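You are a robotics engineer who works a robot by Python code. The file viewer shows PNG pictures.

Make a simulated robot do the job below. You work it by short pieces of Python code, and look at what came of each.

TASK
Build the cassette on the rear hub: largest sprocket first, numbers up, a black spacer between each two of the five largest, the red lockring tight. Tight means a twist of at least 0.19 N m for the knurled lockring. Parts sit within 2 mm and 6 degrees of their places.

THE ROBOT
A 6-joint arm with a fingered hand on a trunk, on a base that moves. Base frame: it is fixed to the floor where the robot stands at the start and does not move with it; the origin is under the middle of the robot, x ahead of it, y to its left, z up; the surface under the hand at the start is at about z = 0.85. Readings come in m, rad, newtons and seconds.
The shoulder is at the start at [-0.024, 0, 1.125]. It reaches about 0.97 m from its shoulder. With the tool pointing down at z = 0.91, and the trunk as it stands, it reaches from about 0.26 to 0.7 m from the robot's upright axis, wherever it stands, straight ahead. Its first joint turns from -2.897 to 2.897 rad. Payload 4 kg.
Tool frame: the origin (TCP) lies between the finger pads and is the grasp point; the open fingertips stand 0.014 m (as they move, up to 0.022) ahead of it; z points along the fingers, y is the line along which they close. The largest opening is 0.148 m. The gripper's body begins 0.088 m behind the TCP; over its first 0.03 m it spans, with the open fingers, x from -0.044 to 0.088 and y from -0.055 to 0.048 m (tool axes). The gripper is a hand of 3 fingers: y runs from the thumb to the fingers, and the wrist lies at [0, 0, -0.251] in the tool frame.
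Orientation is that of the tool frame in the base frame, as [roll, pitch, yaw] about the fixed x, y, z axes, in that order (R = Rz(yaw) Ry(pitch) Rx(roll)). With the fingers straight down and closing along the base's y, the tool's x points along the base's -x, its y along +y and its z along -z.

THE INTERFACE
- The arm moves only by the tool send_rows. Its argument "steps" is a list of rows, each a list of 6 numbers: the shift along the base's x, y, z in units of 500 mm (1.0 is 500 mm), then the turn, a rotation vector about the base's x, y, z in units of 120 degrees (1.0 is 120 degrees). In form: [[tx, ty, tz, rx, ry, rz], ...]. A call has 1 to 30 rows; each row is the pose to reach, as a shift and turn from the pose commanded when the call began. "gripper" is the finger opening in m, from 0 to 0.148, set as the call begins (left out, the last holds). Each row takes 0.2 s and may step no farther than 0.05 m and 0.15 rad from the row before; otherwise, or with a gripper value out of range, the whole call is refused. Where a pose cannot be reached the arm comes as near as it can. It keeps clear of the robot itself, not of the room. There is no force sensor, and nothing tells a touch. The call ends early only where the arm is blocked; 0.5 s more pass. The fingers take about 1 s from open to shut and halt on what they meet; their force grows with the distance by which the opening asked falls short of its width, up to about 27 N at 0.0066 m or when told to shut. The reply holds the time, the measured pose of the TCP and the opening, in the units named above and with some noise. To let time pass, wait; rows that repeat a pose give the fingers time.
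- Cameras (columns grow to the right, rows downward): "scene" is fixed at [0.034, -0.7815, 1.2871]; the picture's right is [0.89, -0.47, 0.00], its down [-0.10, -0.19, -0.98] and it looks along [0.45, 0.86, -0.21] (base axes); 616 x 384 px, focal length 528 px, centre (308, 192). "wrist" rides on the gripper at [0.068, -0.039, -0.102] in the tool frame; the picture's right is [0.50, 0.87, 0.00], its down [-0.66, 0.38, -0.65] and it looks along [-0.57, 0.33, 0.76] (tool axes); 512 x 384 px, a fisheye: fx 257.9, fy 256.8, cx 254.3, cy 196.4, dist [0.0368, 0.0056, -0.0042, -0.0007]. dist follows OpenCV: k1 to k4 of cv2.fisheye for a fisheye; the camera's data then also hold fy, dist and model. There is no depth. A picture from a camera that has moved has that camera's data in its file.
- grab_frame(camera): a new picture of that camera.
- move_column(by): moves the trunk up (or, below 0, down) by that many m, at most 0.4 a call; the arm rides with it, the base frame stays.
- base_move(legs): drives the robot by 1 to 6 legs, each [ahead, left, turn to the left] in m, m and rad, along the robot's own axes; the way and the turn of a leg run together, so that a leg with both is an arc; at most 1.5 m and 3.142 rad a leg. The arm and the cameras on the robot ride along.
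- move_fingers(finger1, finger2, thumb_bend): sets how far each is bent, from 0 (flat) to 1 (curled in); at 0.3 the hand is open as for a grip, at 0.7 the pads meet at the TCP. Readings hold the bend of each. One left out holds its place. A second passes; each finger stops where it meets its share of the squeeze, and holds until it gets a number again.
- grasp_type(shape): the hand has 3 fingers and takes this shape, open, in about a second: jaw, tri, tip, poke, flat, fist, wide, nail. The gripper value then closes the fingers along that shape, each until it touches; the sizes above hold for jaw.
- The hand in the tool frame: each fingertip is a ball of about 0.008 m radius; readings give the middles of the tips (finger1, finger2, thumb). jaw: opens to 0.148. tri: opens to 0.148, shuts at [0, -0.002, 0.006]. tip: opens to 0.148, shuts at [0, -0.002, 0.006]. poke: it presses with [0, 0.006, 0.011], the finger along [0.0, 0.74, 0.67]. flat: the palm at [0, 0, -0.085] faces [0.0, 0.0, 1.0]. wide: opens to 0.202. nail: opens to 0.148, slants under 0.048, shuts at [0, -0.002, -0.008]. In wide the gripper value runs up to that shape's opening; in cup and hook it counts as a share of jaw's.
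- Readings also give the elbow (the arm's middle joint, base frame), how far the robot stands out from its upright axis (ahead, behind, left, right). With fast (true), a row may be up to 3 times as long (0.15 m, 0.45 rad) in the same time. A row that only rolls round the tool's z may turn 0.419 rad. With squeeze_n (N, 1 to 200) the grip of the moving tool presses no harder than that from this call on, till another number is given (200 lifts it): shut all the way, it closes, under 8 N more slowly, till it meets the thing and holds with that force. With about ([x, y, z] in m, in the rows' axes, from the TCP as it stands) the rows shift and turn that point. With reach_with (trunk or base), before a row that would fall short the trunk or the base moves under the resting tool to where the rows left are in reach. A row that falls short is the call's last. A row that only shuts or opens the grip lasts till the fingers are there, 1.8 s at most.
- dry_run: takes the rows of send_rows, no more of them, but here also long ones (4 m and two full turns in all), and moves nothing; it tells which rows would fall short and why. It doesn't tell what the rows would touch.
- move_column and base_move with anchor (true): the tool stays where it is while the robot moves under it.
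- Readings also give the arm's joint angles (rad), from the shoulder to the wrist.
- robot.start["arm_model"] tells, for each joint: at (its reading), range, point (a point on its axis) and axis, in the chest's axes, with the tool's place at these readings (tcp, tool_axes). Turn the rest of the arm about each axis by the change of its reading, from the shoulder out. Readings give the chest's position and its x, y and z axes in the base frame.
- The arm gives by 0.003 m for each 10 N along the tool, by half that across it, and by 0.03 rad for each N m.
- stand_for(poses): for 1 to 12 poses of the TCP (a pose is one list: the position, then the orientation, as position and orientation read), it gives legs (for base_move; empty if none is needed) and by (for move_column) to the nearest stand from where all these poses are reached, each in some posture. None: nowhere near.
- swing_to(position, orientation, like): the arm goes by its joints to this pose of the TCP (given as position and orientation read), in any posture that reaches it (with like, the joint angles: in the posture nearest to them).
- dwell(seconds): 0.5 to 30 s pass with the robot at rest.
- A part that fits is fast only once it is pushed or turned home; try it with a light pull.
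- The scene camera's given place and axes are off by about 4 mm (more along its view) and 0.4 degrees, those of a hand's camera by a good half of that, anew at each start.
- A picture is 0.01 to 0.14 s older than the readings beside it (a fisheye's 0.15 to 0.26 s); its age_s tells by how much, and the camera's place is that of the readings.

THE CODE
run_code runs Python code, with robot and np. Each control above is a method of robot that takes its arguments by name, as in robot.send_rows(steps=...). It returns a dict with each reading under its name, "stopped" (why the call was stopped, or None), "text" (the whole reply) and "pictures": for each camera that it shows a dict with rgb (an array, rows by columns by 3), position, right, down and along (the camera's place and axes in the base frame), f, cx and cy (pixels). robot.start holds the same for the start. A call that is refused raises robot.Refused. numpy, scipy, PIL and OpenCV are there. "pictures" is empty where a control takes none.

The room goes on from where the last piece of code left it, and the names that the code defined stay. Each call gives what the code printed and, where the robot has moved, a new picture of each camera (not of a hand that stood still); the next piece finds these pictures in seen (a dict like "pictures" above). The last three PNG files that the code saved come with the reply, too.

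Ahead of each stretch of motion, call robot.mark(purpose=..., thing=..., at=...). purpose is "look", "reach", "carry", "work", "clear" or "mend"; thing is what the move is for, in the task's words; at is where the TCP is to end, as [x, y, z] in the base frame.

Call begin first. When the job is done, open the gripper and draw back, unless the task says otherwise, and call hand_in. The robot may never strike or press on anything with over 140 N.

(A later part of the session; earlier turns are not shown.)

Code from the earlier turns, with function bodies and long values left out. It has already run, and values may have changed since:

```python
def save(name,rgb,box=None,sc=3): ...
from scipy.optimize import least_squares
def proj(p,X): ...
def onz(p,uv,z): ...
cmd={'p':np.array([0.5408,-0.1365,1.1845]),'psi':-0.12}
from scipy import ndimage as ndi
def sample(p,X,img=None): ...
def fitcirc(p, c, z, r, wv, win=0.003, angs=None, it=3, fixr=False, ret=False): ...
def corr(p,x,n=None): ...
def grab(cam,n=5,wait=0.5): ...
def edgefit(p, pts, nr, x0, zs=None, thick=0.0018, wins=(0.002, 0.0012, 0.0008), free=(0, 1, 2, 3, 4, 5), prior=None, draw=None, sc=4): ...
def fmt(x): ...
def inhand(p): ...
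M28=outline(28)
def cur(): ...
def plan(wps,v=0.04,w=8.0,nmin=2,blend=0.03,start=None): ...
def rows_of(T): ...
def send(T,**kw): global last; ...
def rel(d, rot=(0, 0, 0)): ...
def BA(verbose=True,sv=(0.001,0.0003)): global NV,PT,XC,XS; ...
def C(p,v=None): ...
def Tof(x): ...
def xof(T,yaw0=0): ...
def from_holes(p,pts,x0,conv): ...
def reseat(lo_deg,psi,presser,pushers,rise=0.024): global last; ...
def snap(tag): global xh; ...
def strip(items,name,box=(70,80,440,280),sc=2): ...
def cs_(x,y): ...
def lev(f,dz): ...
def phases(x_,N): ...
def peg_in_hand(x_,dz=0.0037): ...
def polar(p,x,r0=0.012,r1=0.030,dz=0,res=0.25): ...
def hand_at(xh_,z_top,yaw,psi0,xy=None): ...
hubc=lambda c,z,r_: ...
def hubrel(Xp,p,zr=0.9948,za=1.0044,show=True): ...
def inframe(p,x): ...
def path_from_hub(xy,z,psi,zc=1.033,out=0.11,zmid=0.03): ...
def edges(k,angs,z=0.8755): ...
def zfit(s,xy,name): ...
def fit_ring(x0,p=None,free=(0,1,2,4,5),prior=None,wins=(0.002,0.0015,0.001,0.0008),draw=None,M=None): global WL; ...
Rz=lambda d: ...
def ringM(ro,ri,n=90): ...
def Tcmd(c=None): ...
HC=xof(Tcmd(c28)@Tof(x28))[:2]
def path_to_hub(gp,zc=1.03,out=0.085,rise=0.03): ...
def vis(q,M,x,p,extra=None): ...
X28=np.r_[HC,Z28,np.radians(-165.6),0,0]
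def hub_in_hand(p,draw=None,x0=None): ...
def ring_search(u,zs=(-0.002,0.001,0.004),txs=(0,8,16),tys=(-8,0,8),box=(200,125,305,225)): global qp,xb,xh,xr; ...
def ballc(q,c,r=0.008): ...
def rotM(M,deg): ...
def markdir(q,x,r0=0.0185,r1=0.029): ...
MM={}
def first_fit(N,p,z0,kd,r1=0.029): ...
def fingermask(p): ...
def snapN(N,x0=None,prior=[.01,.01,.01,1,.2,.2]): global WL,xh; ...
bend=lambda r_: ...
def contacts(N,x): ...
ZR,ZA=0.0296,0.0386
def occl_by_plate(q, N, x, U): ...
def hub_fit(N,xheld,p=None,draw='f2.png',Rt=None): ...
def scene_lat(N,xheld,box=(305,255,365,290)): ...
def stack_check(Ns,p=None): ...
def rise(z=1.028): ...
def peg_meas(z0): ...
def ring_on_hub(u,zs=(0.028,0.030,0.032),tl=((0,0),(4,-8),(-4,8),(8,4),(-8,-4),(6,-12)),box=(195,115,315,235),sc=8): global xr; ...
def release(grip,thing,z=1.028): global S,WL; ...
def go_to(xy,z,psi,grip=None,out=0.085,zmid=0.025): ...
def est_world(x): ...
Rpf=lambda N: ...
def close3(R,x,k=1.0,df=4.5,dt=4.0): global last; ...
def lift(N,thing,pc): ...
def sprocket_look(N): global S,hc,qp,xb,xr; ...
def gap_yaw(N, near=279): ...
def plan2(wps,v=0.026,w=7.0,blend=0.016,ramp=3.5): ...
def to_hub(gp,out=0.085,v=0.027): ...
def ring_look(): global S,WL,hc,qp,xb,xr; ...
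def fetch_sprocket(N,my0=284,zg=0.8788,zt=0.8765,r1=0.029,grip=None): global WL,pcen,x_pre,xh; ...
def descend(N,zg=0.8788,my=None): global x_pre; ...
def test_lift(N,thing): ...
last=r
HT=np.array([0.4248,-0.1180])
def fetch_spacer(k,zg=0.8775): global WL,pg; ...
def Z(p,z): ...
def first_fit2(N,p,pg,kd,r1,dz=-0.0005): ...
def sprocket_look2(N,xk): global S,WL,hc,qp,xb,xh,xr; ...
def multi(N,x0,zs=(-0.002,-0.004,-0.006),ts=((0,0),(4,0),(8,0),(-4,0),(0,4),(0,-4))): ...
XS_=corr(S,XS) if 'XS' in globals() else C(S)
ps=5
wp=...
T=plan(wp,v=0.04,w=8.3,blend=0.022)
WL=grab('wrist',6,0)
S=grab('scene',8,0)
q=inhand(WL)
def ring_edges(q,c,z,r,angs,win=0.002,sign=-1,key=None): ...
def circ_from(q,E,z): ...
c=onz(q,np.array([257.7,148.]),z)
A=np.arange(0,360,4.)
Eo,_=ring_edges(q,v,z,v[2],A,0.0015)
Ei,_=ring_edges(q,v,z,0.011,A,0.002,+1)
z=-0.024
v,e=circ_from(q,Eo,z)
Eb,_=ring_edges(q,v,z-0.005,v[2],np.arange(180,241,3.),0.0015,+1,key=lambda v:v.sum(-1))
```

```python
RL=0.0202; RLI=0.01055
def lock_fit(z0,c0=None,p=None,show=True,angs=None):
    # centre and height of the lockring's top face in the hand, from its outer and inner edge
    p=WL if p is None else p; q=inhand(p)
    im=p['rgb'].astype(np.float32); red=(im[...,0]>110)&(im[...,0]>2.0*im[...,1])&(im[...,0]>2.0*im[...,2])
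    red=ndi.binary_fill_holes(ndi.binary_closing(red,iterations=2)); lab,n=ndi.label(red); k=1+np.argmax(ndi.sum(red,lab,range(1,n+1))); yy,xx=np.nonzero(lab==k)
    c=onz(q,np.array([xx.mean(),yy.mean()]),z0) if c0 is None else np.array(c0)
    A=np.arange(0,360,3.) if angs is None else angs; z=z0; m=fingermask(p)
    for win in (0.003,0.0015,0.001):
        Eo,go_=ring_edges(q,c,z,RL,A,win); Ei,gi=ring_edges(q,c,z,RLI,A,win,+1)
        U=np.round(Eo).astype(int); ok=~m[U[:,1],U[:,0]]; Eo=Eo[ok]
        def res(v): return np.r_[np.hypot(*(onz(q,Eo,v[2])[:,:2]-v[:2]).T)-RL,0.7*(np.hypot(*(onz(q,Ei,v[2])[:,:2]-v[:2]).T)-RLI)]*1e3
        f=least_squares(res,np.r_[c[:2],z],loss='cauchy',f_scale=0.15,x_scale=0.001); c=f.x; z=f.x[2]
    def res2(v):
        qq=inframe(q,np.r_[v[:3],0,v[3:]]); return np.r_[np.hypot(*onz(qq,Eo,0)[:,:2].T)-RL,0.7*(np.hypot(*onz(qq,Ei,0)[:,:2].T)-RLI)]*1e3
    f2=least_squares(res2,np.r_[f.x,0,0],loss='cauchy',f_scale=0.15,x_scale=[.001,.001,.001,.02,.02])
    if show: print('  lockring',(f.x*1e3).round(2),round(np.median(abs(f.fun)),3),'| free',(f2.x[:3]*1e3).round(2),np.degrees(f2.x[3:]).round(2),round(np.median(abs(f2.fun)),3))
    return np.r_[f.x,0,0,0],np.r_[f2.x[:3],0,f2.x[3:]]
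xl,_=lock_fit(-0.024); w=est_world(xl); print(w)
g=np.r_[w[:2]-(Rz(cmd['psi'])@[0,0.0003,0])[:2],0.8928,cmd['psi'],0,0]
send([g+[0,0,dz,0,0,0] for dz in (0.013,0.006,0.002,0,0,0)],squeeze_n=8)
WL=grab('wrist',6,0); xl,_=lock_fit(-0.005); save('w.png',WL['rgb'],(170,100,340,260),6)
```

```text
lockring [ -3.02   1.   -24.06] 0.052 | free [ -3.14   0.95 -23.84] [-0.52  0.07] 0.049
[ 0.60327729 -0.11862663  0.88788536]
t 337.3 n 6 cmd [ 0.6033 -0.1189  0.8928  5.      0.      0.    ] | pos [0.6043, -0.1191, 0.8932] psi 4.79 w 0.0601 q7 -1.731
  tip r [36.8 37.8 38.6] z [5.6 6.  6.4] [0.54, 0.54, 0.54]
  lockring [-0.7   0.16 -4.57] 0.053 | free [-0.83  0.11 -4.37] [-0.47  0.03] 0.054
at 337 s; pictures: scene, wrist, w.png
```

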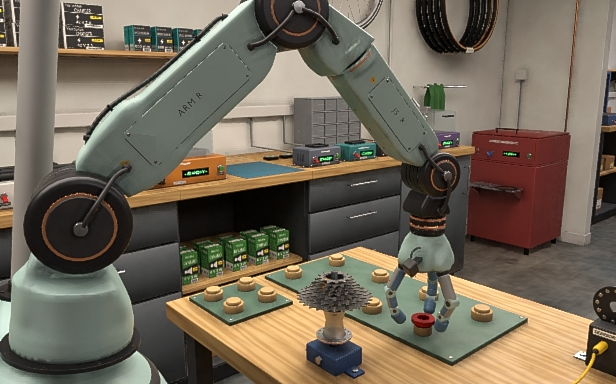

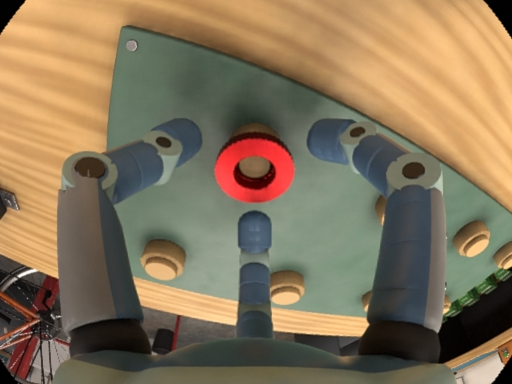

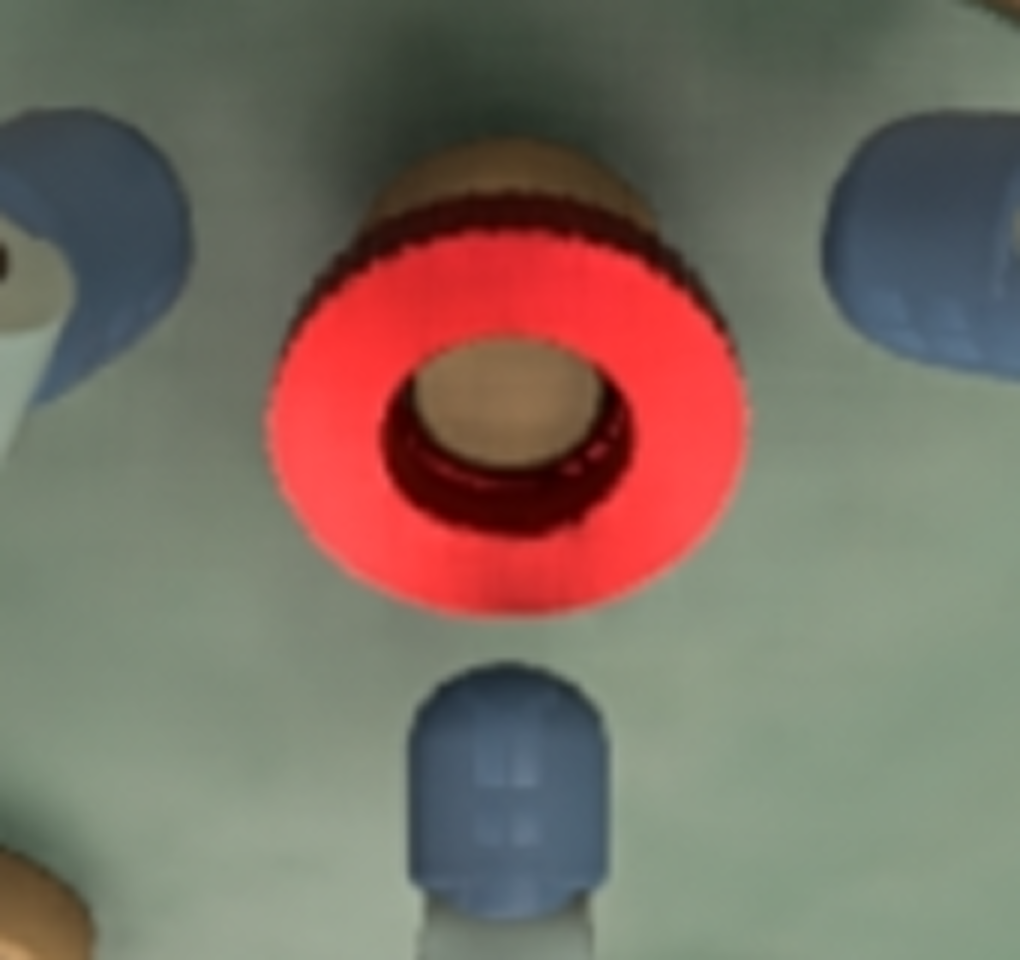

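```python
close3(20.2,np.zeros(6),0,df=5.8,dt=5.8)
g=cur(); robot.mark(purpose='carry',thing='red lockring',at=[float(HC[0]),float(HC[1]),1.012])
send([g]+[g+[0,0,z,0,0,0] for z in (0.001,0.003,0.006,0.009,0.011,0.011,0.011)])
WL=grab('wrist',6,0); xl,xlf=lock_fit(-0.005); save('w.png',WL['rgb'],(170,100,340,260),6)
S=grab('scene',12,0); save('s.png',S['rgb'],(395,290,451,340),18)
```

```text
t 338.6 asked [26. 26. 26.] tip r [27.2 27.4 26.7] [0.59, 0.6, 0.6]
t 340.3 n 8 cmd [ 0.6033 -0.1189  0.9038  5.      0.      0.    ] | pos [0.6038, -0.1196, 0.9037] psi 4.79 w 0.0315 q7 -1.731
  tip r [25.9 25.7 27.7] z [5.6 6.9 5.3] [0.6, 0.6, 0.6]
  lockring [-1.25 -0.33 -4.97] 0.11 | free [-1.21 -0.43 -4.94] [1.37 0.98] 0.051
at 340 s; pictures: scene, wrist, w.png, s.png
```

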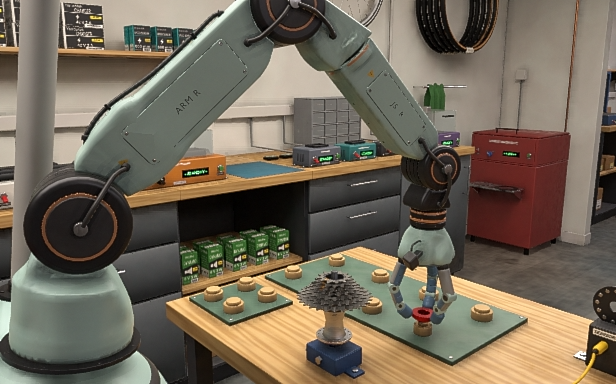

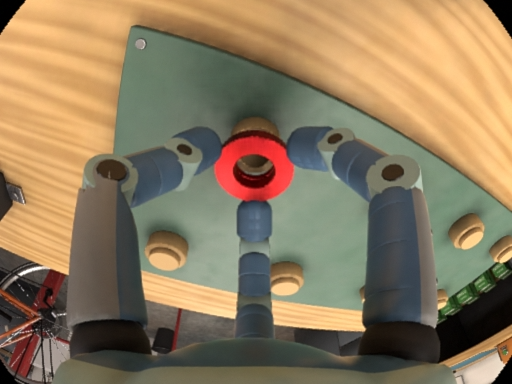

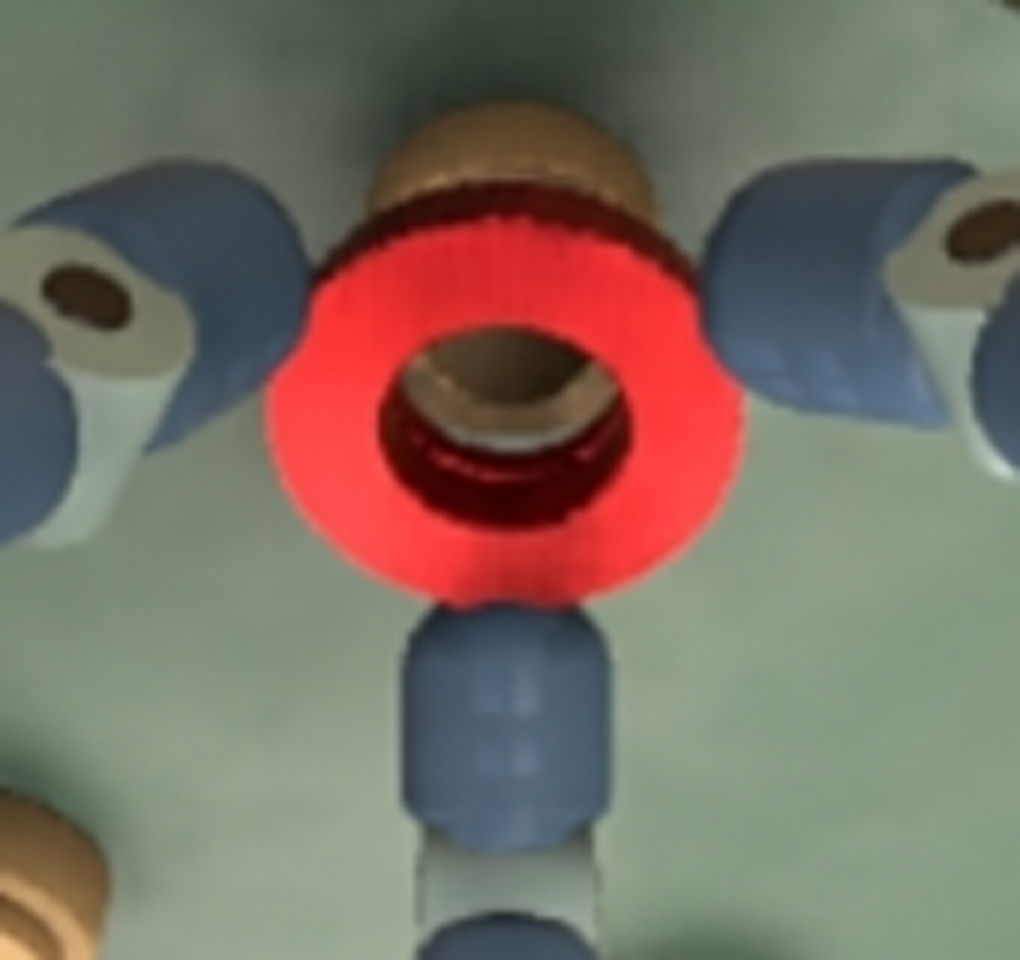

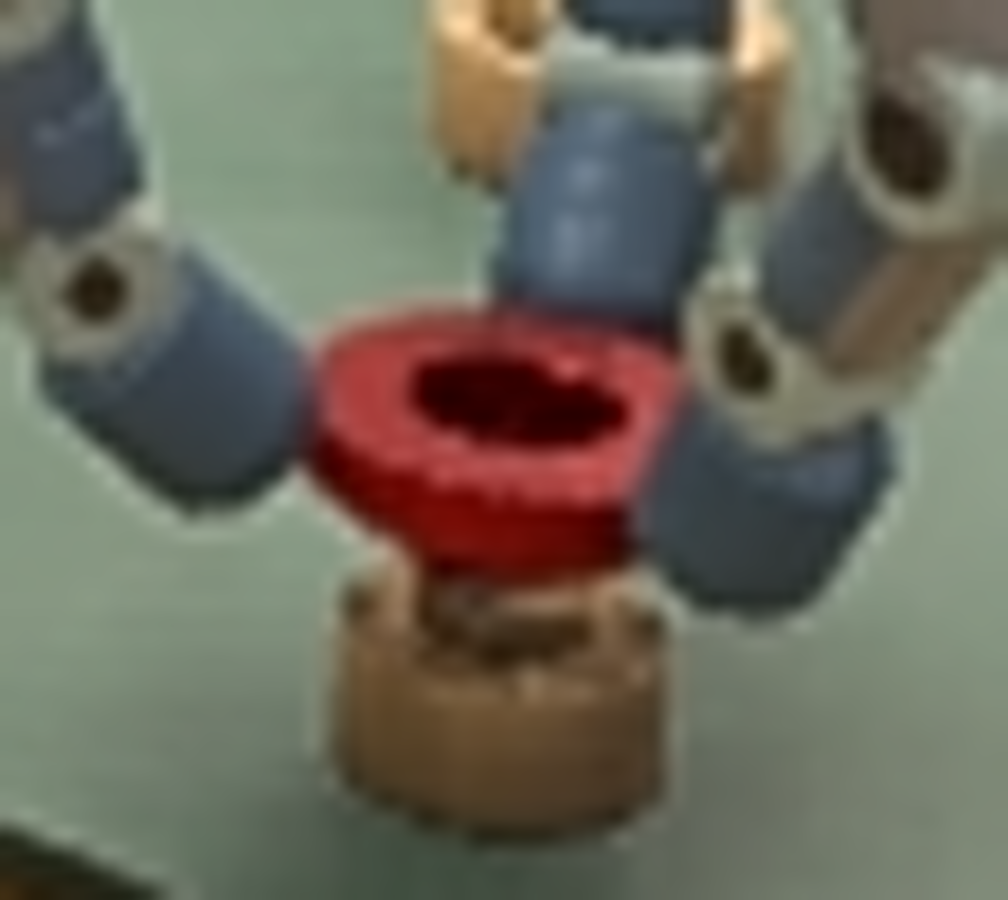

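```python
xh=xlf+[0,0,0,0,np.radians(0.5),np.radians(-0.05)]
tgt=HC+(HT-HC)*0.3
gp=hand_at(xh,0.9935+0.013+0.004,64,64,tgt); print(gp)
print(robot.dry_run(steps=rows_of(np.array([gp+[0,0,0.02,-30,0,0],gp])))['text'][:400])
robot.mark(purpose='carry',thing='red lockring',at=[float(v) for v in gp[:3]])
to_hub(gp,out=0.10,v=0.028)
WL=grab('wrist',6,0); xl,xlf=lock_fit(-0.005)
def hub_in_hand(p=None,draw=None):
    p=WL if p is None else p; q=inhand(p)
    x0=xof(np.linalg.inv(Tcmd())@Tof(X28),np.radians(-165.6-cmd['psi'])); x0[4:]+=np.radians([-0.33,0.15])
    x,e,n=edgefit(q,*vis(q,M28,x0,p),x0,wins=(0.003,0.002,0.0012,0.0008),draw=draw,prior=[.003,.003,.002,.05,.003,.003])
    print('  28T',fmt(x),round(e,2),n,'| dz vs cmd',round((x[2]-x0[2])*1e3,2),'dxy',((x[:2]-x0[:2])*1e3).round(2),'cmd tilt',np.degrees(x0[4:]).round(2),'world yaw',round(np.degrees(x[3])+cmd['psi'],2))
    return x,inframe(q,np.r_[x[:3],0,x[4:]])
def lock_on_hub(xl_,xb_):
    xr=xof(np.linalg.inv(Tof(np.r_[xb_[:3],0,xb_[4:]]))@Tof(xl_),0)
    print('  ring-28T',(xr[:2]*1e3).round(2),'top over 12T',round(xr[2]*1e3-30,2),'tilt',np.degrees(xr[4:]).round(2)); return xr
xb,qp=hub_in_hand(draw='f.png'); xr=lock_on_hub(xlf,xb)
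save('w.png',WL['rgb'],(190,110,320,230),8)
S=grab('scene',8,0); save('s.png',S['rgb'],(305,250,365,295),16)
```

```text
[ 0.42575282 -0.11738577  1.0154469  64.          0.01560928 -2.08360587]
every row is in reach
fingertips at the last pose, as now bent (base frame): [[0.405, -0.133, 1.009], [0.425, -0.092, 1.01], [0.452, -0.13, 1.011]]
[[ 0.6033 -0.1189  0.9069  5.    ]
 [ 0.6033 -0.1189  0.9161  5.    ]
 [ 0.6016 -0.1189  0.9312  5.877 ]
 [ 0.5915 -0.1188  0.9468 10.9568]
 [ 0.5778 -0.1187  0.9641 17.8446]
 [ 0.4911 -0.118   1.03   50.9752]
 [ 0.4635 -0.1177  1.03   56.4716]
 [ 0.4421 -0.1175  1.03   60.7466]
 [ 0.4273 -0.1174  1.0273 63.6848]
 [ 0.4258 -0.1174  1.0185 64.    ]
 [ 0.4258 -0.1174  1.0154 64.    ]]
t 344.2 n 17 cmd [ 0.4258 -0.1174  1.0154 64.      0.0156 -2.0836] | pos [0.4255, -0.1184, 1.0159] psi 63.86 w 0.0318 q7 -2.805
  tip r [27.1 28.  27.5] z [6.8 6.5 7.4] [0.59, 0.59, 0.6]
  lockring [-1.87  0.03 -7.68] 0.125 | free [-1.91 -0.18 -7.48] [1.48 1.19] 0.084
  28T xyz [-0.002   0.0013 -0.051 ] yaw -229.47 tilt [1.66 0.98] 0.25 242 | dz vs cmd 0.48 dxy [0.   0.77] cmd tilt [1.54 1.08] world yaw -165.47
  ring-28T [-0.62 -0.26] top over 12T 13.59 tilt [-0.18  0.21]
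at 344 s; pictures: scene, wrist, f.png, w.png, s.png
```

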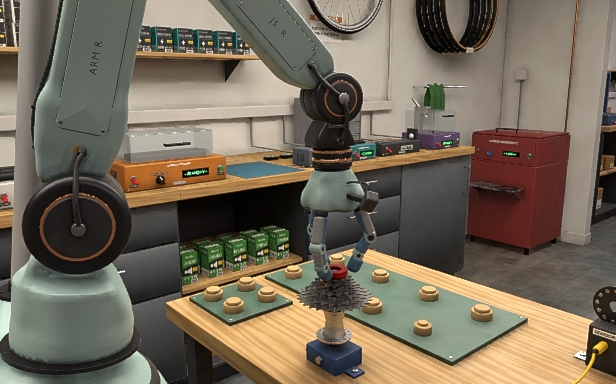

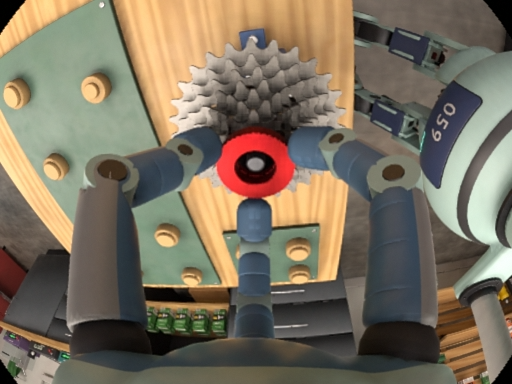

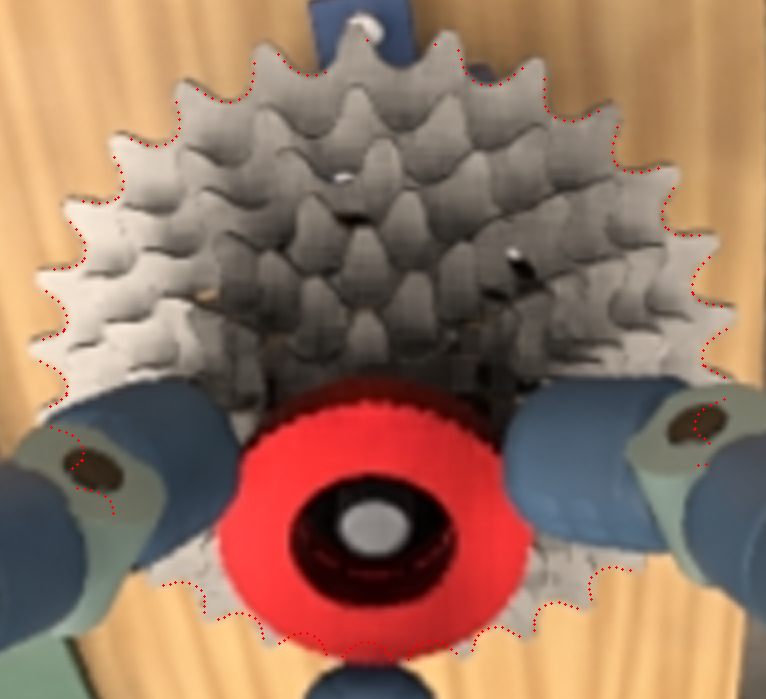

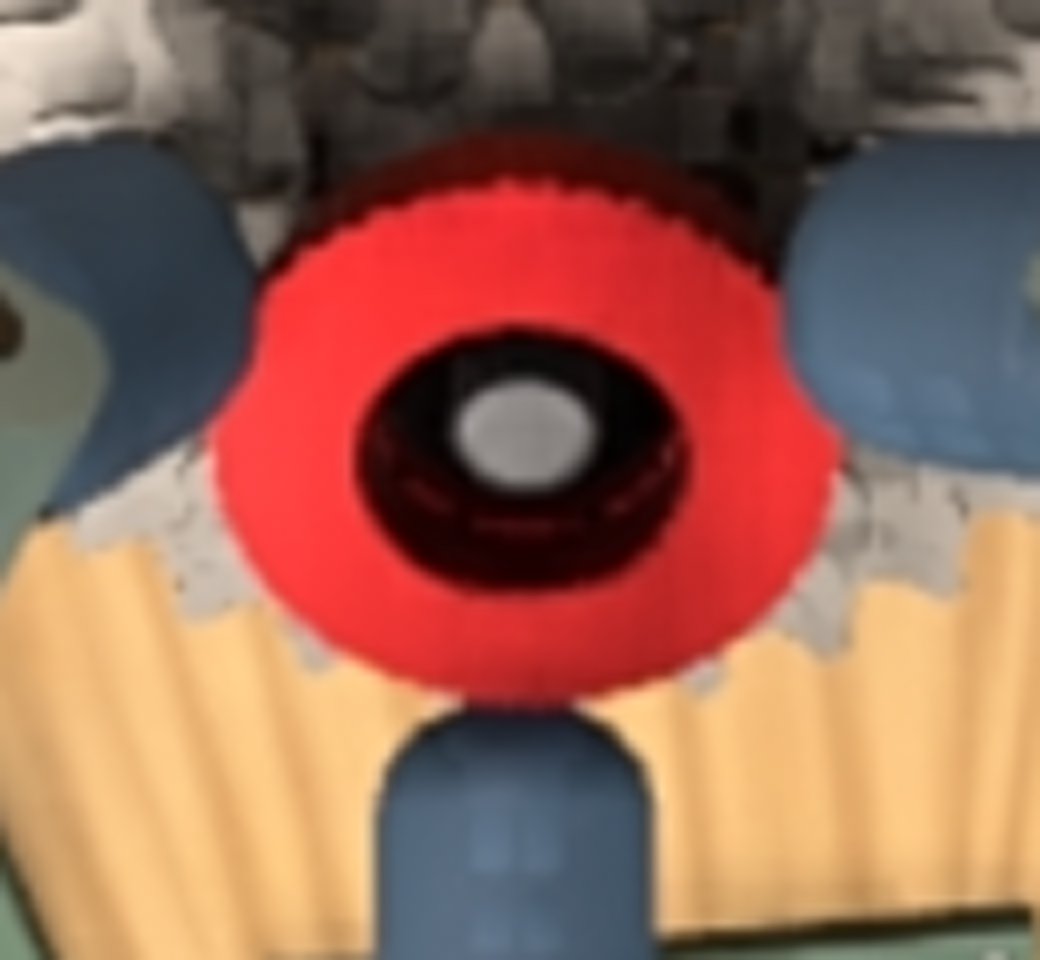

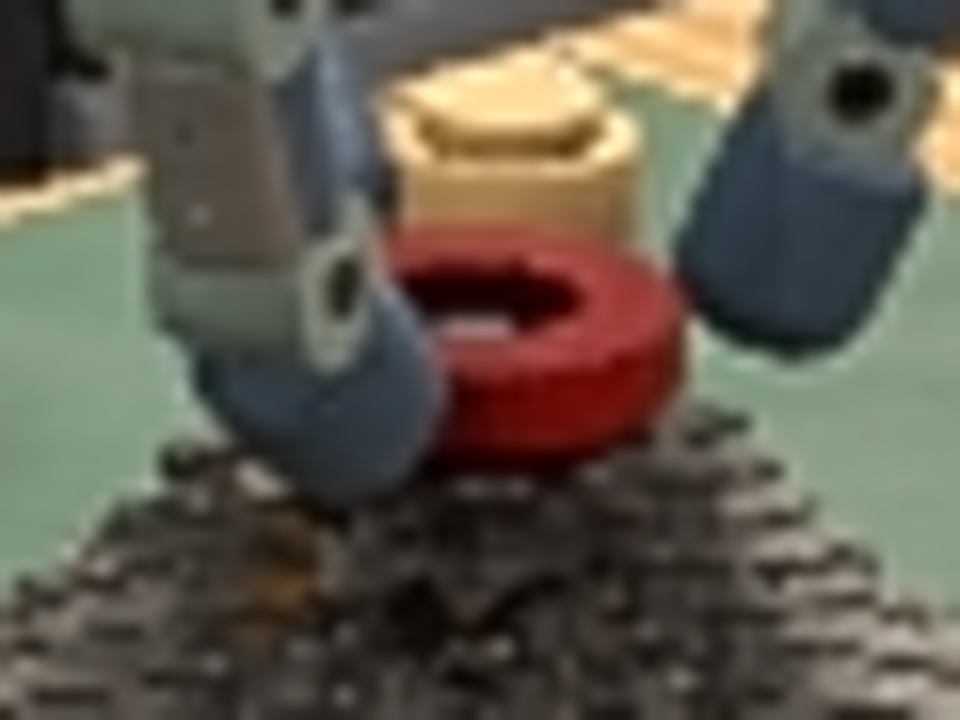

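```python
def axle(qp):
    c2,r2,e2=fitcirc(qp,[0,0],ZA,0.0045,[0,1,1],0.0018); print('  axle',(c2*1e3).round(2),round(r2*1e3,2),round(e2,2)); return c2
print(ZA,ZR); axle(qp)
y0=np.array([0,0,0.030,np.radians(192-cmd['psi']),0,0])
M=vis(qp,MM[12],y0,WL,extra=lambda U:U[:,1]<122); print(len(M[0]))
print(last['text'])
```

```text
0.0386 0.0296
  axle [0.09 0.19] 4.3 0.12
15
t: 344.2
position: [0.4255, -0.1184, 1.0159]
orientation: [-3.112, 0.016, -2.027]
width: 0.0318
shape: fingers
bend: [0.59, 0.59, 0.6]
fingertips: [[0.0235, 0.0134, 0.0068], [-0.0239, 0.0145, 0.0065], [0.0, -0.0275, 0.0074]]
joint angles: [0.101, -0.019, 0.0, 2.279, 0.024, 0.719, -2.805]
elbow: [0.158, -0.0888, 1.4923]
joints allow a turn about the tool's z of: [5.76, -0.175]
trunk travel left (down, up): [-0.275, 0.042]
robot x, y, heading: [0.0999, -0.0855, -0.005]
stands out: [0.39, 0.278, 0.349, 0.26]
chest position: [0.0455, -0.084, 1.1295]
chest axes: [[0.9912, -0.0017, -0.1321], [0.0017, 1.0, 0.0001], [0.1321, -0.0003, 0.9912]]
at 344 s; pictures: none, as the robot has not moved
```

```python
def lock_look(z0=-0.007,pics=True):
    global WL,xl,xlf,xb,qp,xr,S
    WL=grab('wrist',6,0); xl,xlf=lock_fit(z0); xb,qp=hub_in_hand(); xr=lock_on_hub(xlf,xb)
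    if pics:
        save('w.png',WL['rgb'],(190,110,320,230),8)
        S=grab('scene',8,0); save('s.png',S['rgb'],(305,250,365,295),16)
g=rel([0.0003,0.0002,0])
send([g+[0,0,-z,0,0,0] for z in (0.0006,0.0013,0.002,0.0026,0.0026,0.0026)])
lock_look(); axle(qp);
```

```text
t 345.5 n 6 cmd [ 0.4257 -0.117   1.0128 64.      0.0156 -2.0836] | pos [0.4251, -0.1178, 1.0126] psi 63.92 w 0.0322 q7 -2.801
  tip r [27.8 26.8 27.4] z [6.  5.6 7.4] [0.6, 0.6, 0.61]
  lockring [-2.38  0.55 -5.08] 0.102 | free [-2.58  0.32 -4.73] [1.08 1.42] 0.06
  28T xyz [-0.0025  0.002  -0.0486] yaw -229.40 tilt [1.65 1.01] 0.26 228 | dz vs cmd 0.29 dxy [-0.2   1.67] cmd tilt [1.54 1.08] world yaw -165.4
  ring-28T [-0.86 -0.38] top over 12T 13.93 tilt [-0.56  0.41]
  axle [0.13 0.12] 4.32 0.07
at 346 s; pictures: scene, wrist, w.png, s.png
```

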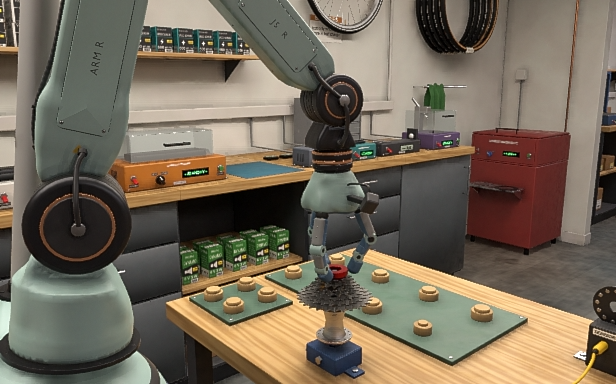

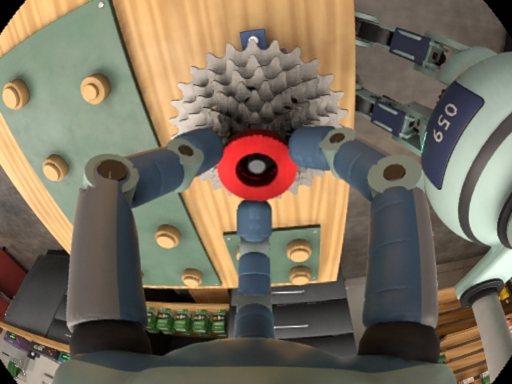

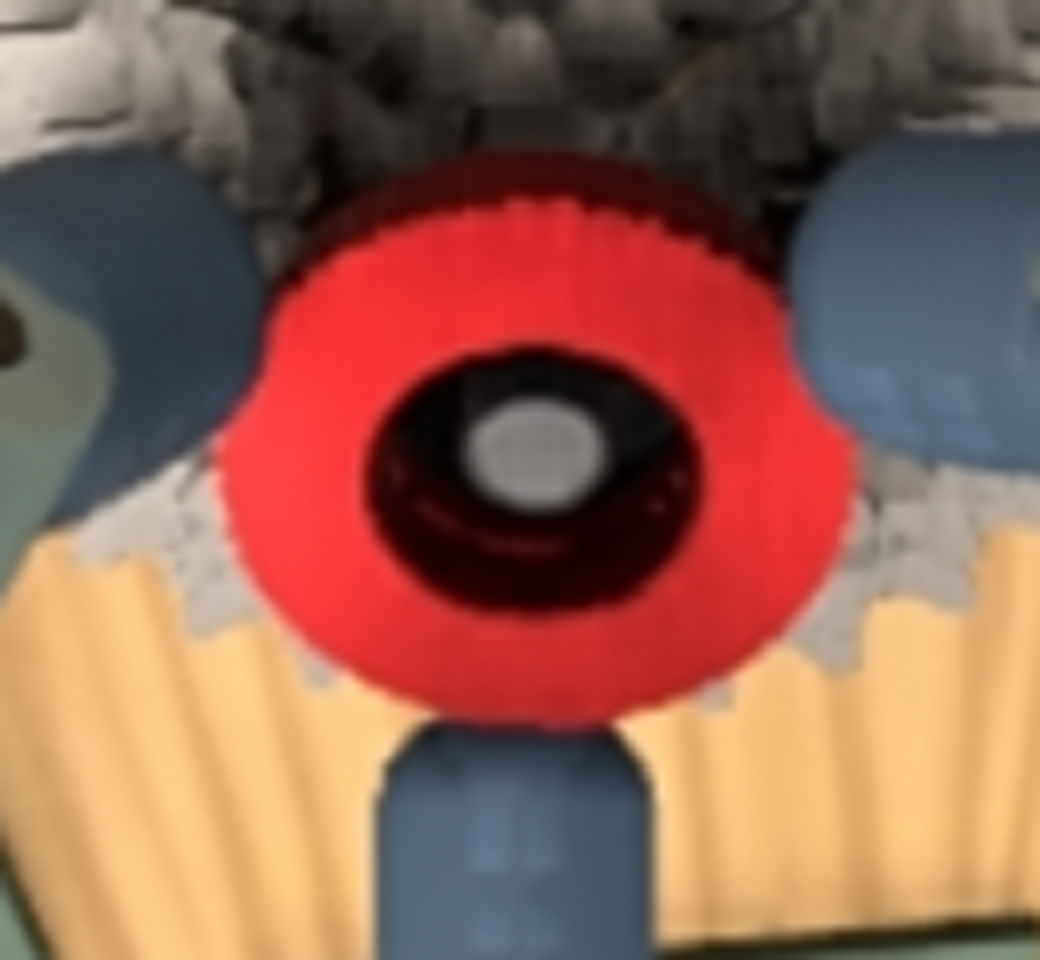

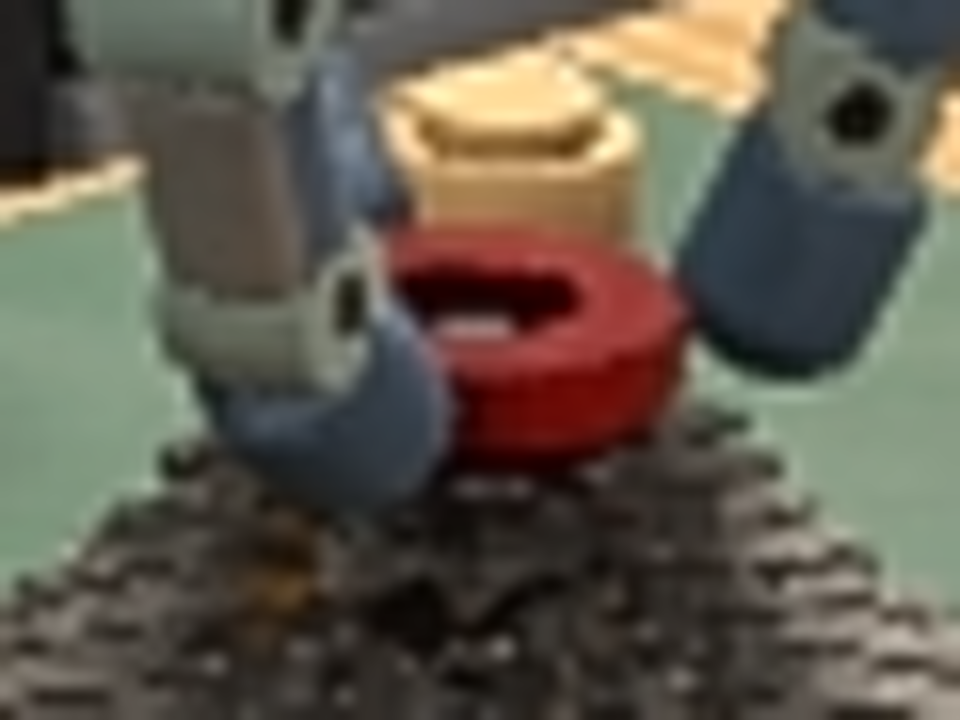

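```python
AX=np.array([0.4246,-0.1180])
robot.mark(purpose='work',thing='red lockring',at=[float(AX[0]),float(AX[1]),1.0115])
c=cur(); g=np.r_[AX,1.0126,70,0,0]
send([c,(c+g)/2,g,g],gripper=0.046,squeeze_n=10)
send([g,g],gripper=0.028,squeeze_n=10)
lock_look(-0.005); axle(qp);
```

```text
t 347.3 n 4 cmd [ 0.4246 -0.118   1.0126 70.      0.      0.    ] | pos [0.4248, -0.1185, 1.0133] psi 70.22 w 0.0448 q7 -2.916
  tip r [31.5 31.4 31.8] z [6.  6.1 5.9] [0.57, 0.58, 0.58]
t 348.6 n 2 cmd [ 0.4246 -0.118   1.0126 70.      0.      0.    ] | pos [0.425, -0.1188, 1.0129] psi 70.11 w 0.0361 q7 -2.915
  tip r [26.2 25.  26.5] z [6.  5.2 5.8] [0.6, 0.61, 0.6]
  lockring [-1.23 -0.28 -4.43] 0.098 | free [-1.66 -0.43 -3.81] [-1.19  0.56] 0.081
  28T xyz [-0.0012 -0.0003 -0.0472] yaw -235.65 tilt [0.   0.09] 0.29 231 | dz vs cmd 1.5 dxy [-0.91  1.57] cmd tilt [-0.33  0.15] world yaw -165.65
  ring-28T [-0.48 -0.15] top over 12T 13.38 tilt [-1.19  0.47]
  axle [0.15 0.2 ] 4.26 0.08
at 349 s; pictures: scene, wrist, w.png, s.png
```

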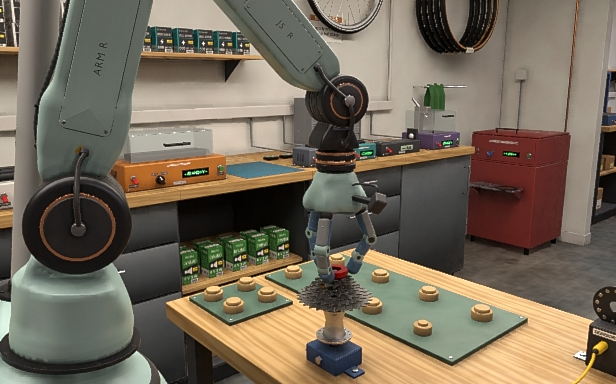

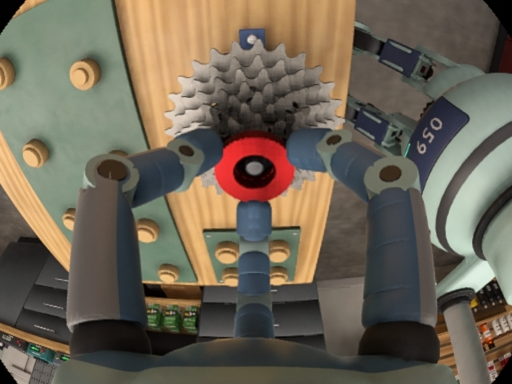

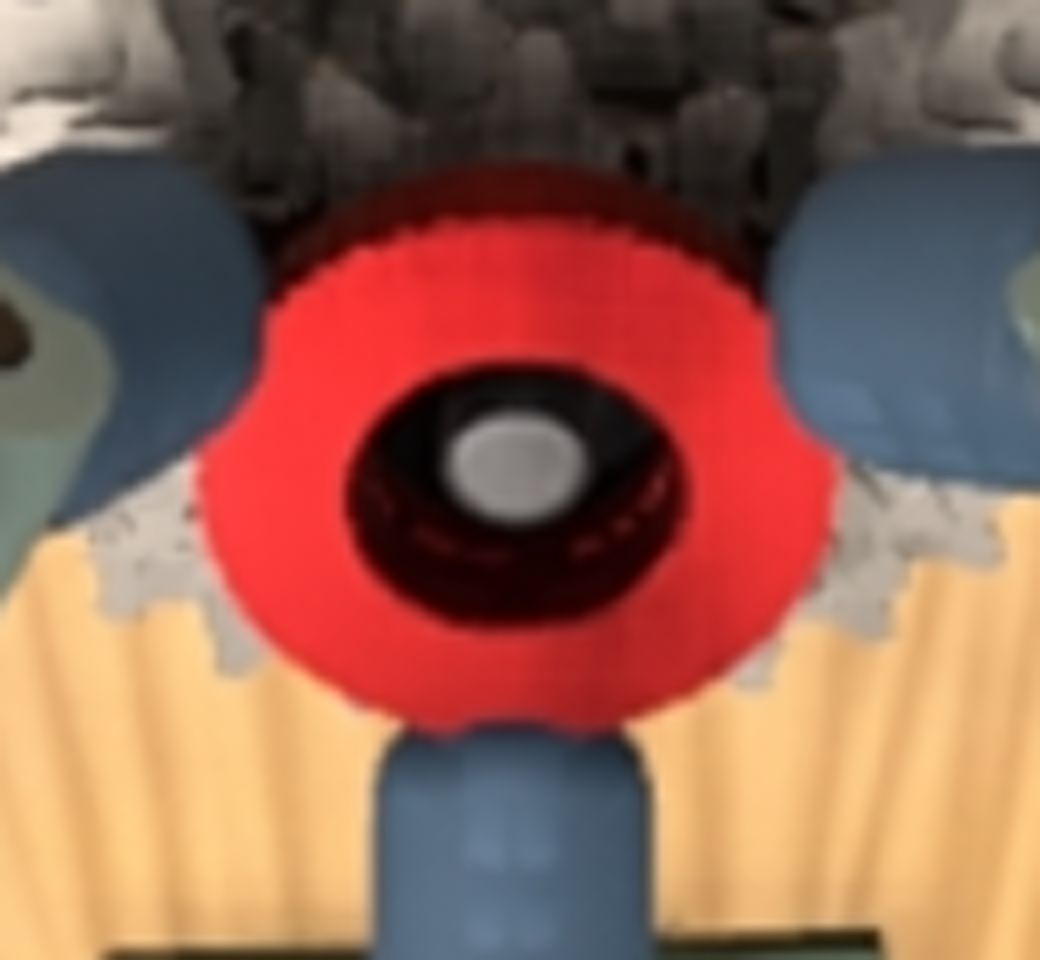

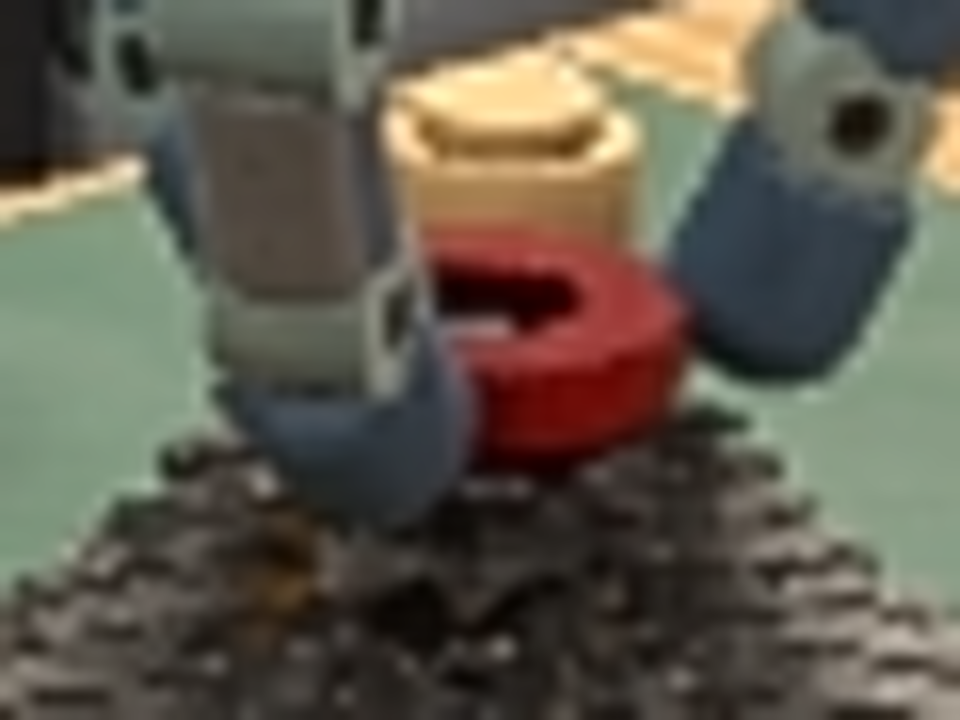

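```python
def roll(to,step=22.0,first=None,**kw):
    c=cur(); d=to-c[3]; n=int(np.ceil(abs(d)/step))+1
    k=np.arange(n)+.5; sp=np.minimum(1,np.minimum(k,n-k)/1.0); u=np.cumsum(sp)/sp.sum()
    T=[c+[0,0,0,d*f,0,0] for f in u]
    return send(T,**kw)
g=cur()+[0,0,-0.0012,-5,0,0]; send([g])
roll(-97)
lock_look(-0.005); axle(qp);
```

```text
t 349.3 n 1 cmd [ 0.4246 -0.118   1.0114 65.      0.      0.    ] | pos [0.4251, -0.1185, 1.0128] psi 65.12 w 0.0356 q7 -2.829
  tip r [25.7 24.4 26.5] z [5.1 5.8 5.8] [0.6, 0.61, 0.6]
t 351.5 n 9 cmd [  0.4246  -0.118    1.0114 -97.       0.       0.    ] | pos [0.426, -0.119, 1.0112] psi -97.04 w 0.0371 q7 0.016
  tip r [25.8 25.1 24.8] z [5.  5.2 5.3] [0.61, 0.61, 0.6]
  lockring [-0.29  0.46 -4.47] 0.121 | free [-0.95  0.09 -3.47] [-0.94  1.63] 0.079
  28T xyz [ 0.0034  0.0033 -0.0511] yaw -71.43 tilt [ 0.18 -7.26] 0.37 232 | dz vs cmd -3.61 dxy [2.69 1.54] cmd tilt [-0.33  0.15] world yaw -168.43
  ring-28T [ 1.67 -3.02] top over 12T 17.83 tilt [-1.13  8.88]
  axle [ 3.15 -0.77] 4.77 0.16
at 351 s; pictures: scene, wrist, w.png, s.png
```

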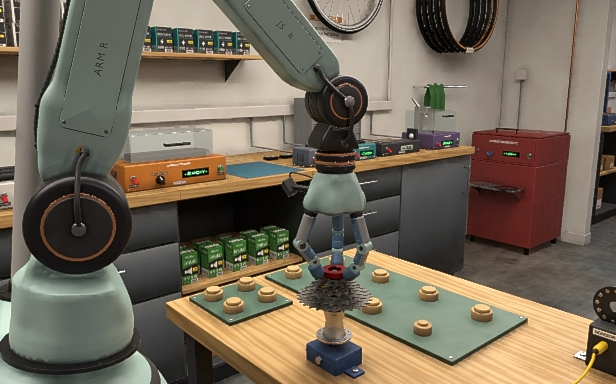

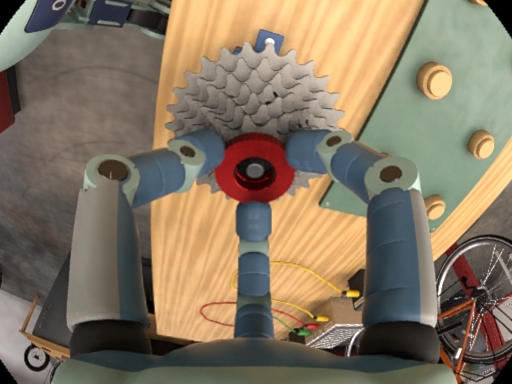

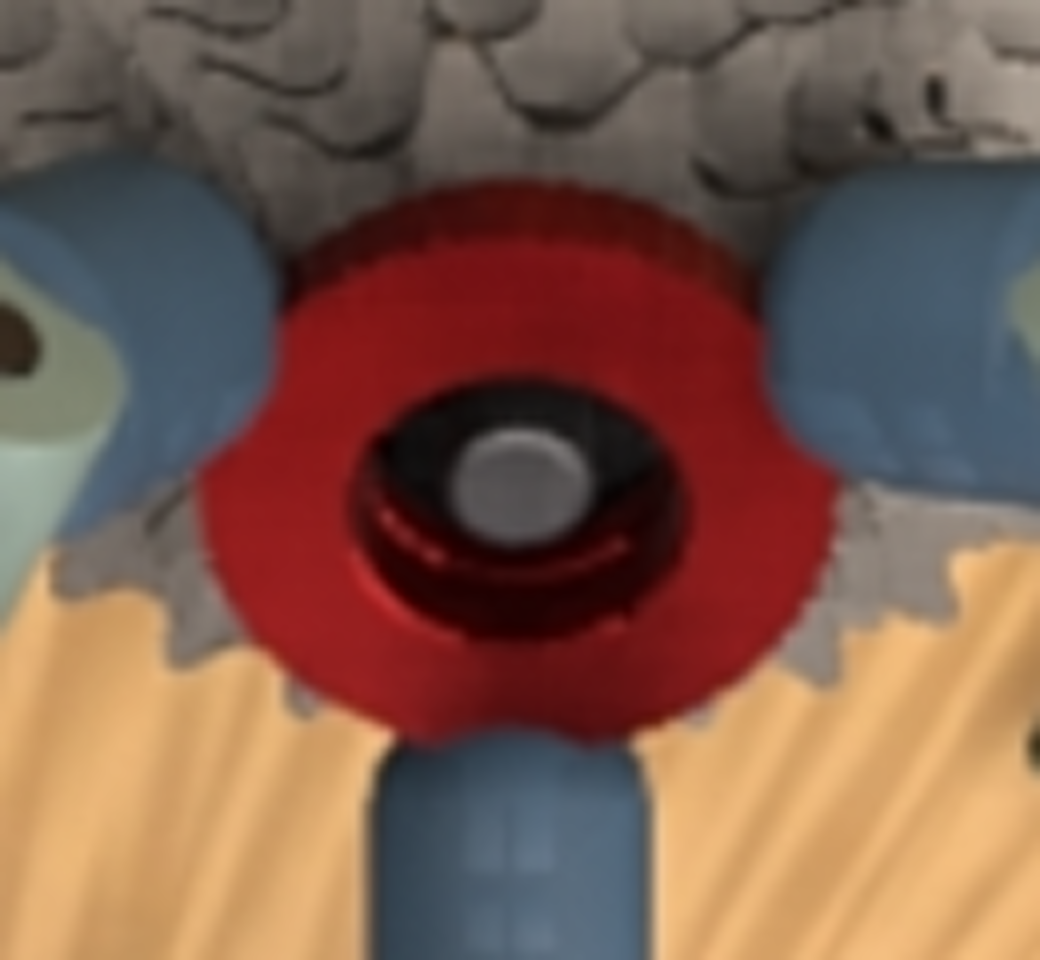

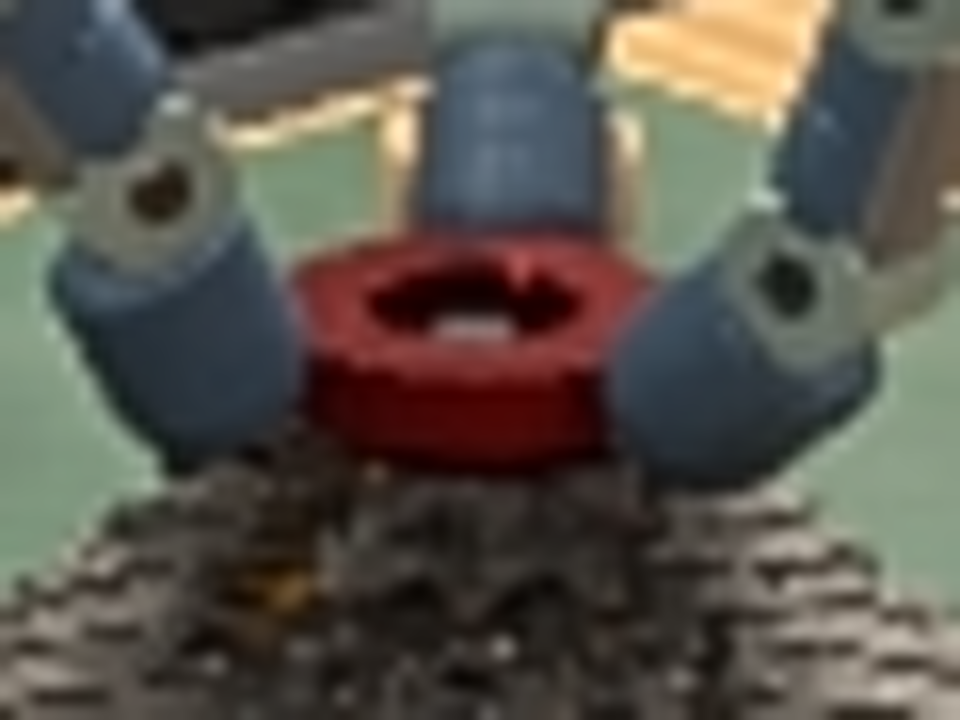

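```python
def hub_in_hand(p=None,draw=None):
    p=WL if p is None else p; q=inhand(p)
    x0=xof(np.linalg.inv(Tcmd())@Tof(X28),np.radians(-165.6-cmd['psi'])); x0[4:]+=np.radians([-0.33,0.15]); res=[]
    for dy in (0,-2.5,2.5,-5,5):
        x1=x0+[0,0,0.001,np.radians(dy),0,0]
        res.append(edgefit(q,*vis(q,M28,x1,p),x1,wins=(0.003,0.002,0.0012,0.0008),prior=[.003,.003,.002,.05,.003,.003]))
        if res[-1][1]<0.27 and abs(res[-1][0][4:]-x0[4:]).max()<0.02: break
    res.sort(key=lambda r:r[1]+10*abs(r[0][4:]-x0[4:]).max()); x,e,n=res[0]
    print('  28T',fmt(x),round(e,2),n,'| dz vs cmd',round((x[2]-x0[2])*1e3,2),'dxy',((x[:2]-x0[:2])*1e3).round(2),'world yaw',round(np.degrees(x[3])+cmd['psi'],2))
    return x,inframe(q,np.r_[x[:3],0,x[4:]])
xb,qp=hub_in_hand(); lock_on_hub(xl,xb); axle(qp)
roll(-262,step=23)
lock_look(-0.005); axle(qp); print(last['text'].split('\n')[9])
```

```text
28T xyz [-0.0005  0.0004 -0.0461] yaw -61.85 tilt [0.22 0.4 ] 0.33 222 | dz vs cmd 1.38 dxy [-1.29 -1.31] world yaw -158.85
  ring-28T [-0.03  0.21] top over 12T 11.65 tilt [-0.22 -0.4 ]
  axle [-0.18  0.31] 4.54 0.07
t 353.7 n 9 cmd [   0.4246   -0.118     1.0114 -262.        0.        0.    ] | pos [0.4258, -0.1188, 1.0113] psi 98.01 w 0.0358 q7 2.88
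  tip r [25.3 24.9 25.9] z [6.1 6.5 5.4] [0.6, 0.61, 0.6]
  lockring [-1.36 -0.12 -4.08] 0.119 | free [-1.7  -0.32 -3.57] [-0.35  0.92] 0.109
  28T xyz [-0.0014  0.0001 -0.0464] yaw 94.88 tilt [0.14 0.27] 0.29 237 | dz vs cmd 1.11 dxy [-0.24  1.55] world yaw -167.12
  ring-28T [-0.49 -0.31] top over 12T 12.82 tilt [-0.49  0.65]
  axle [0.27 0.23] 4.23 0.07
joints allow a turn about the tool's z of: [0.0, -5.76]
at 354 s; pictures: scene, wrist, w.png, s.png
```

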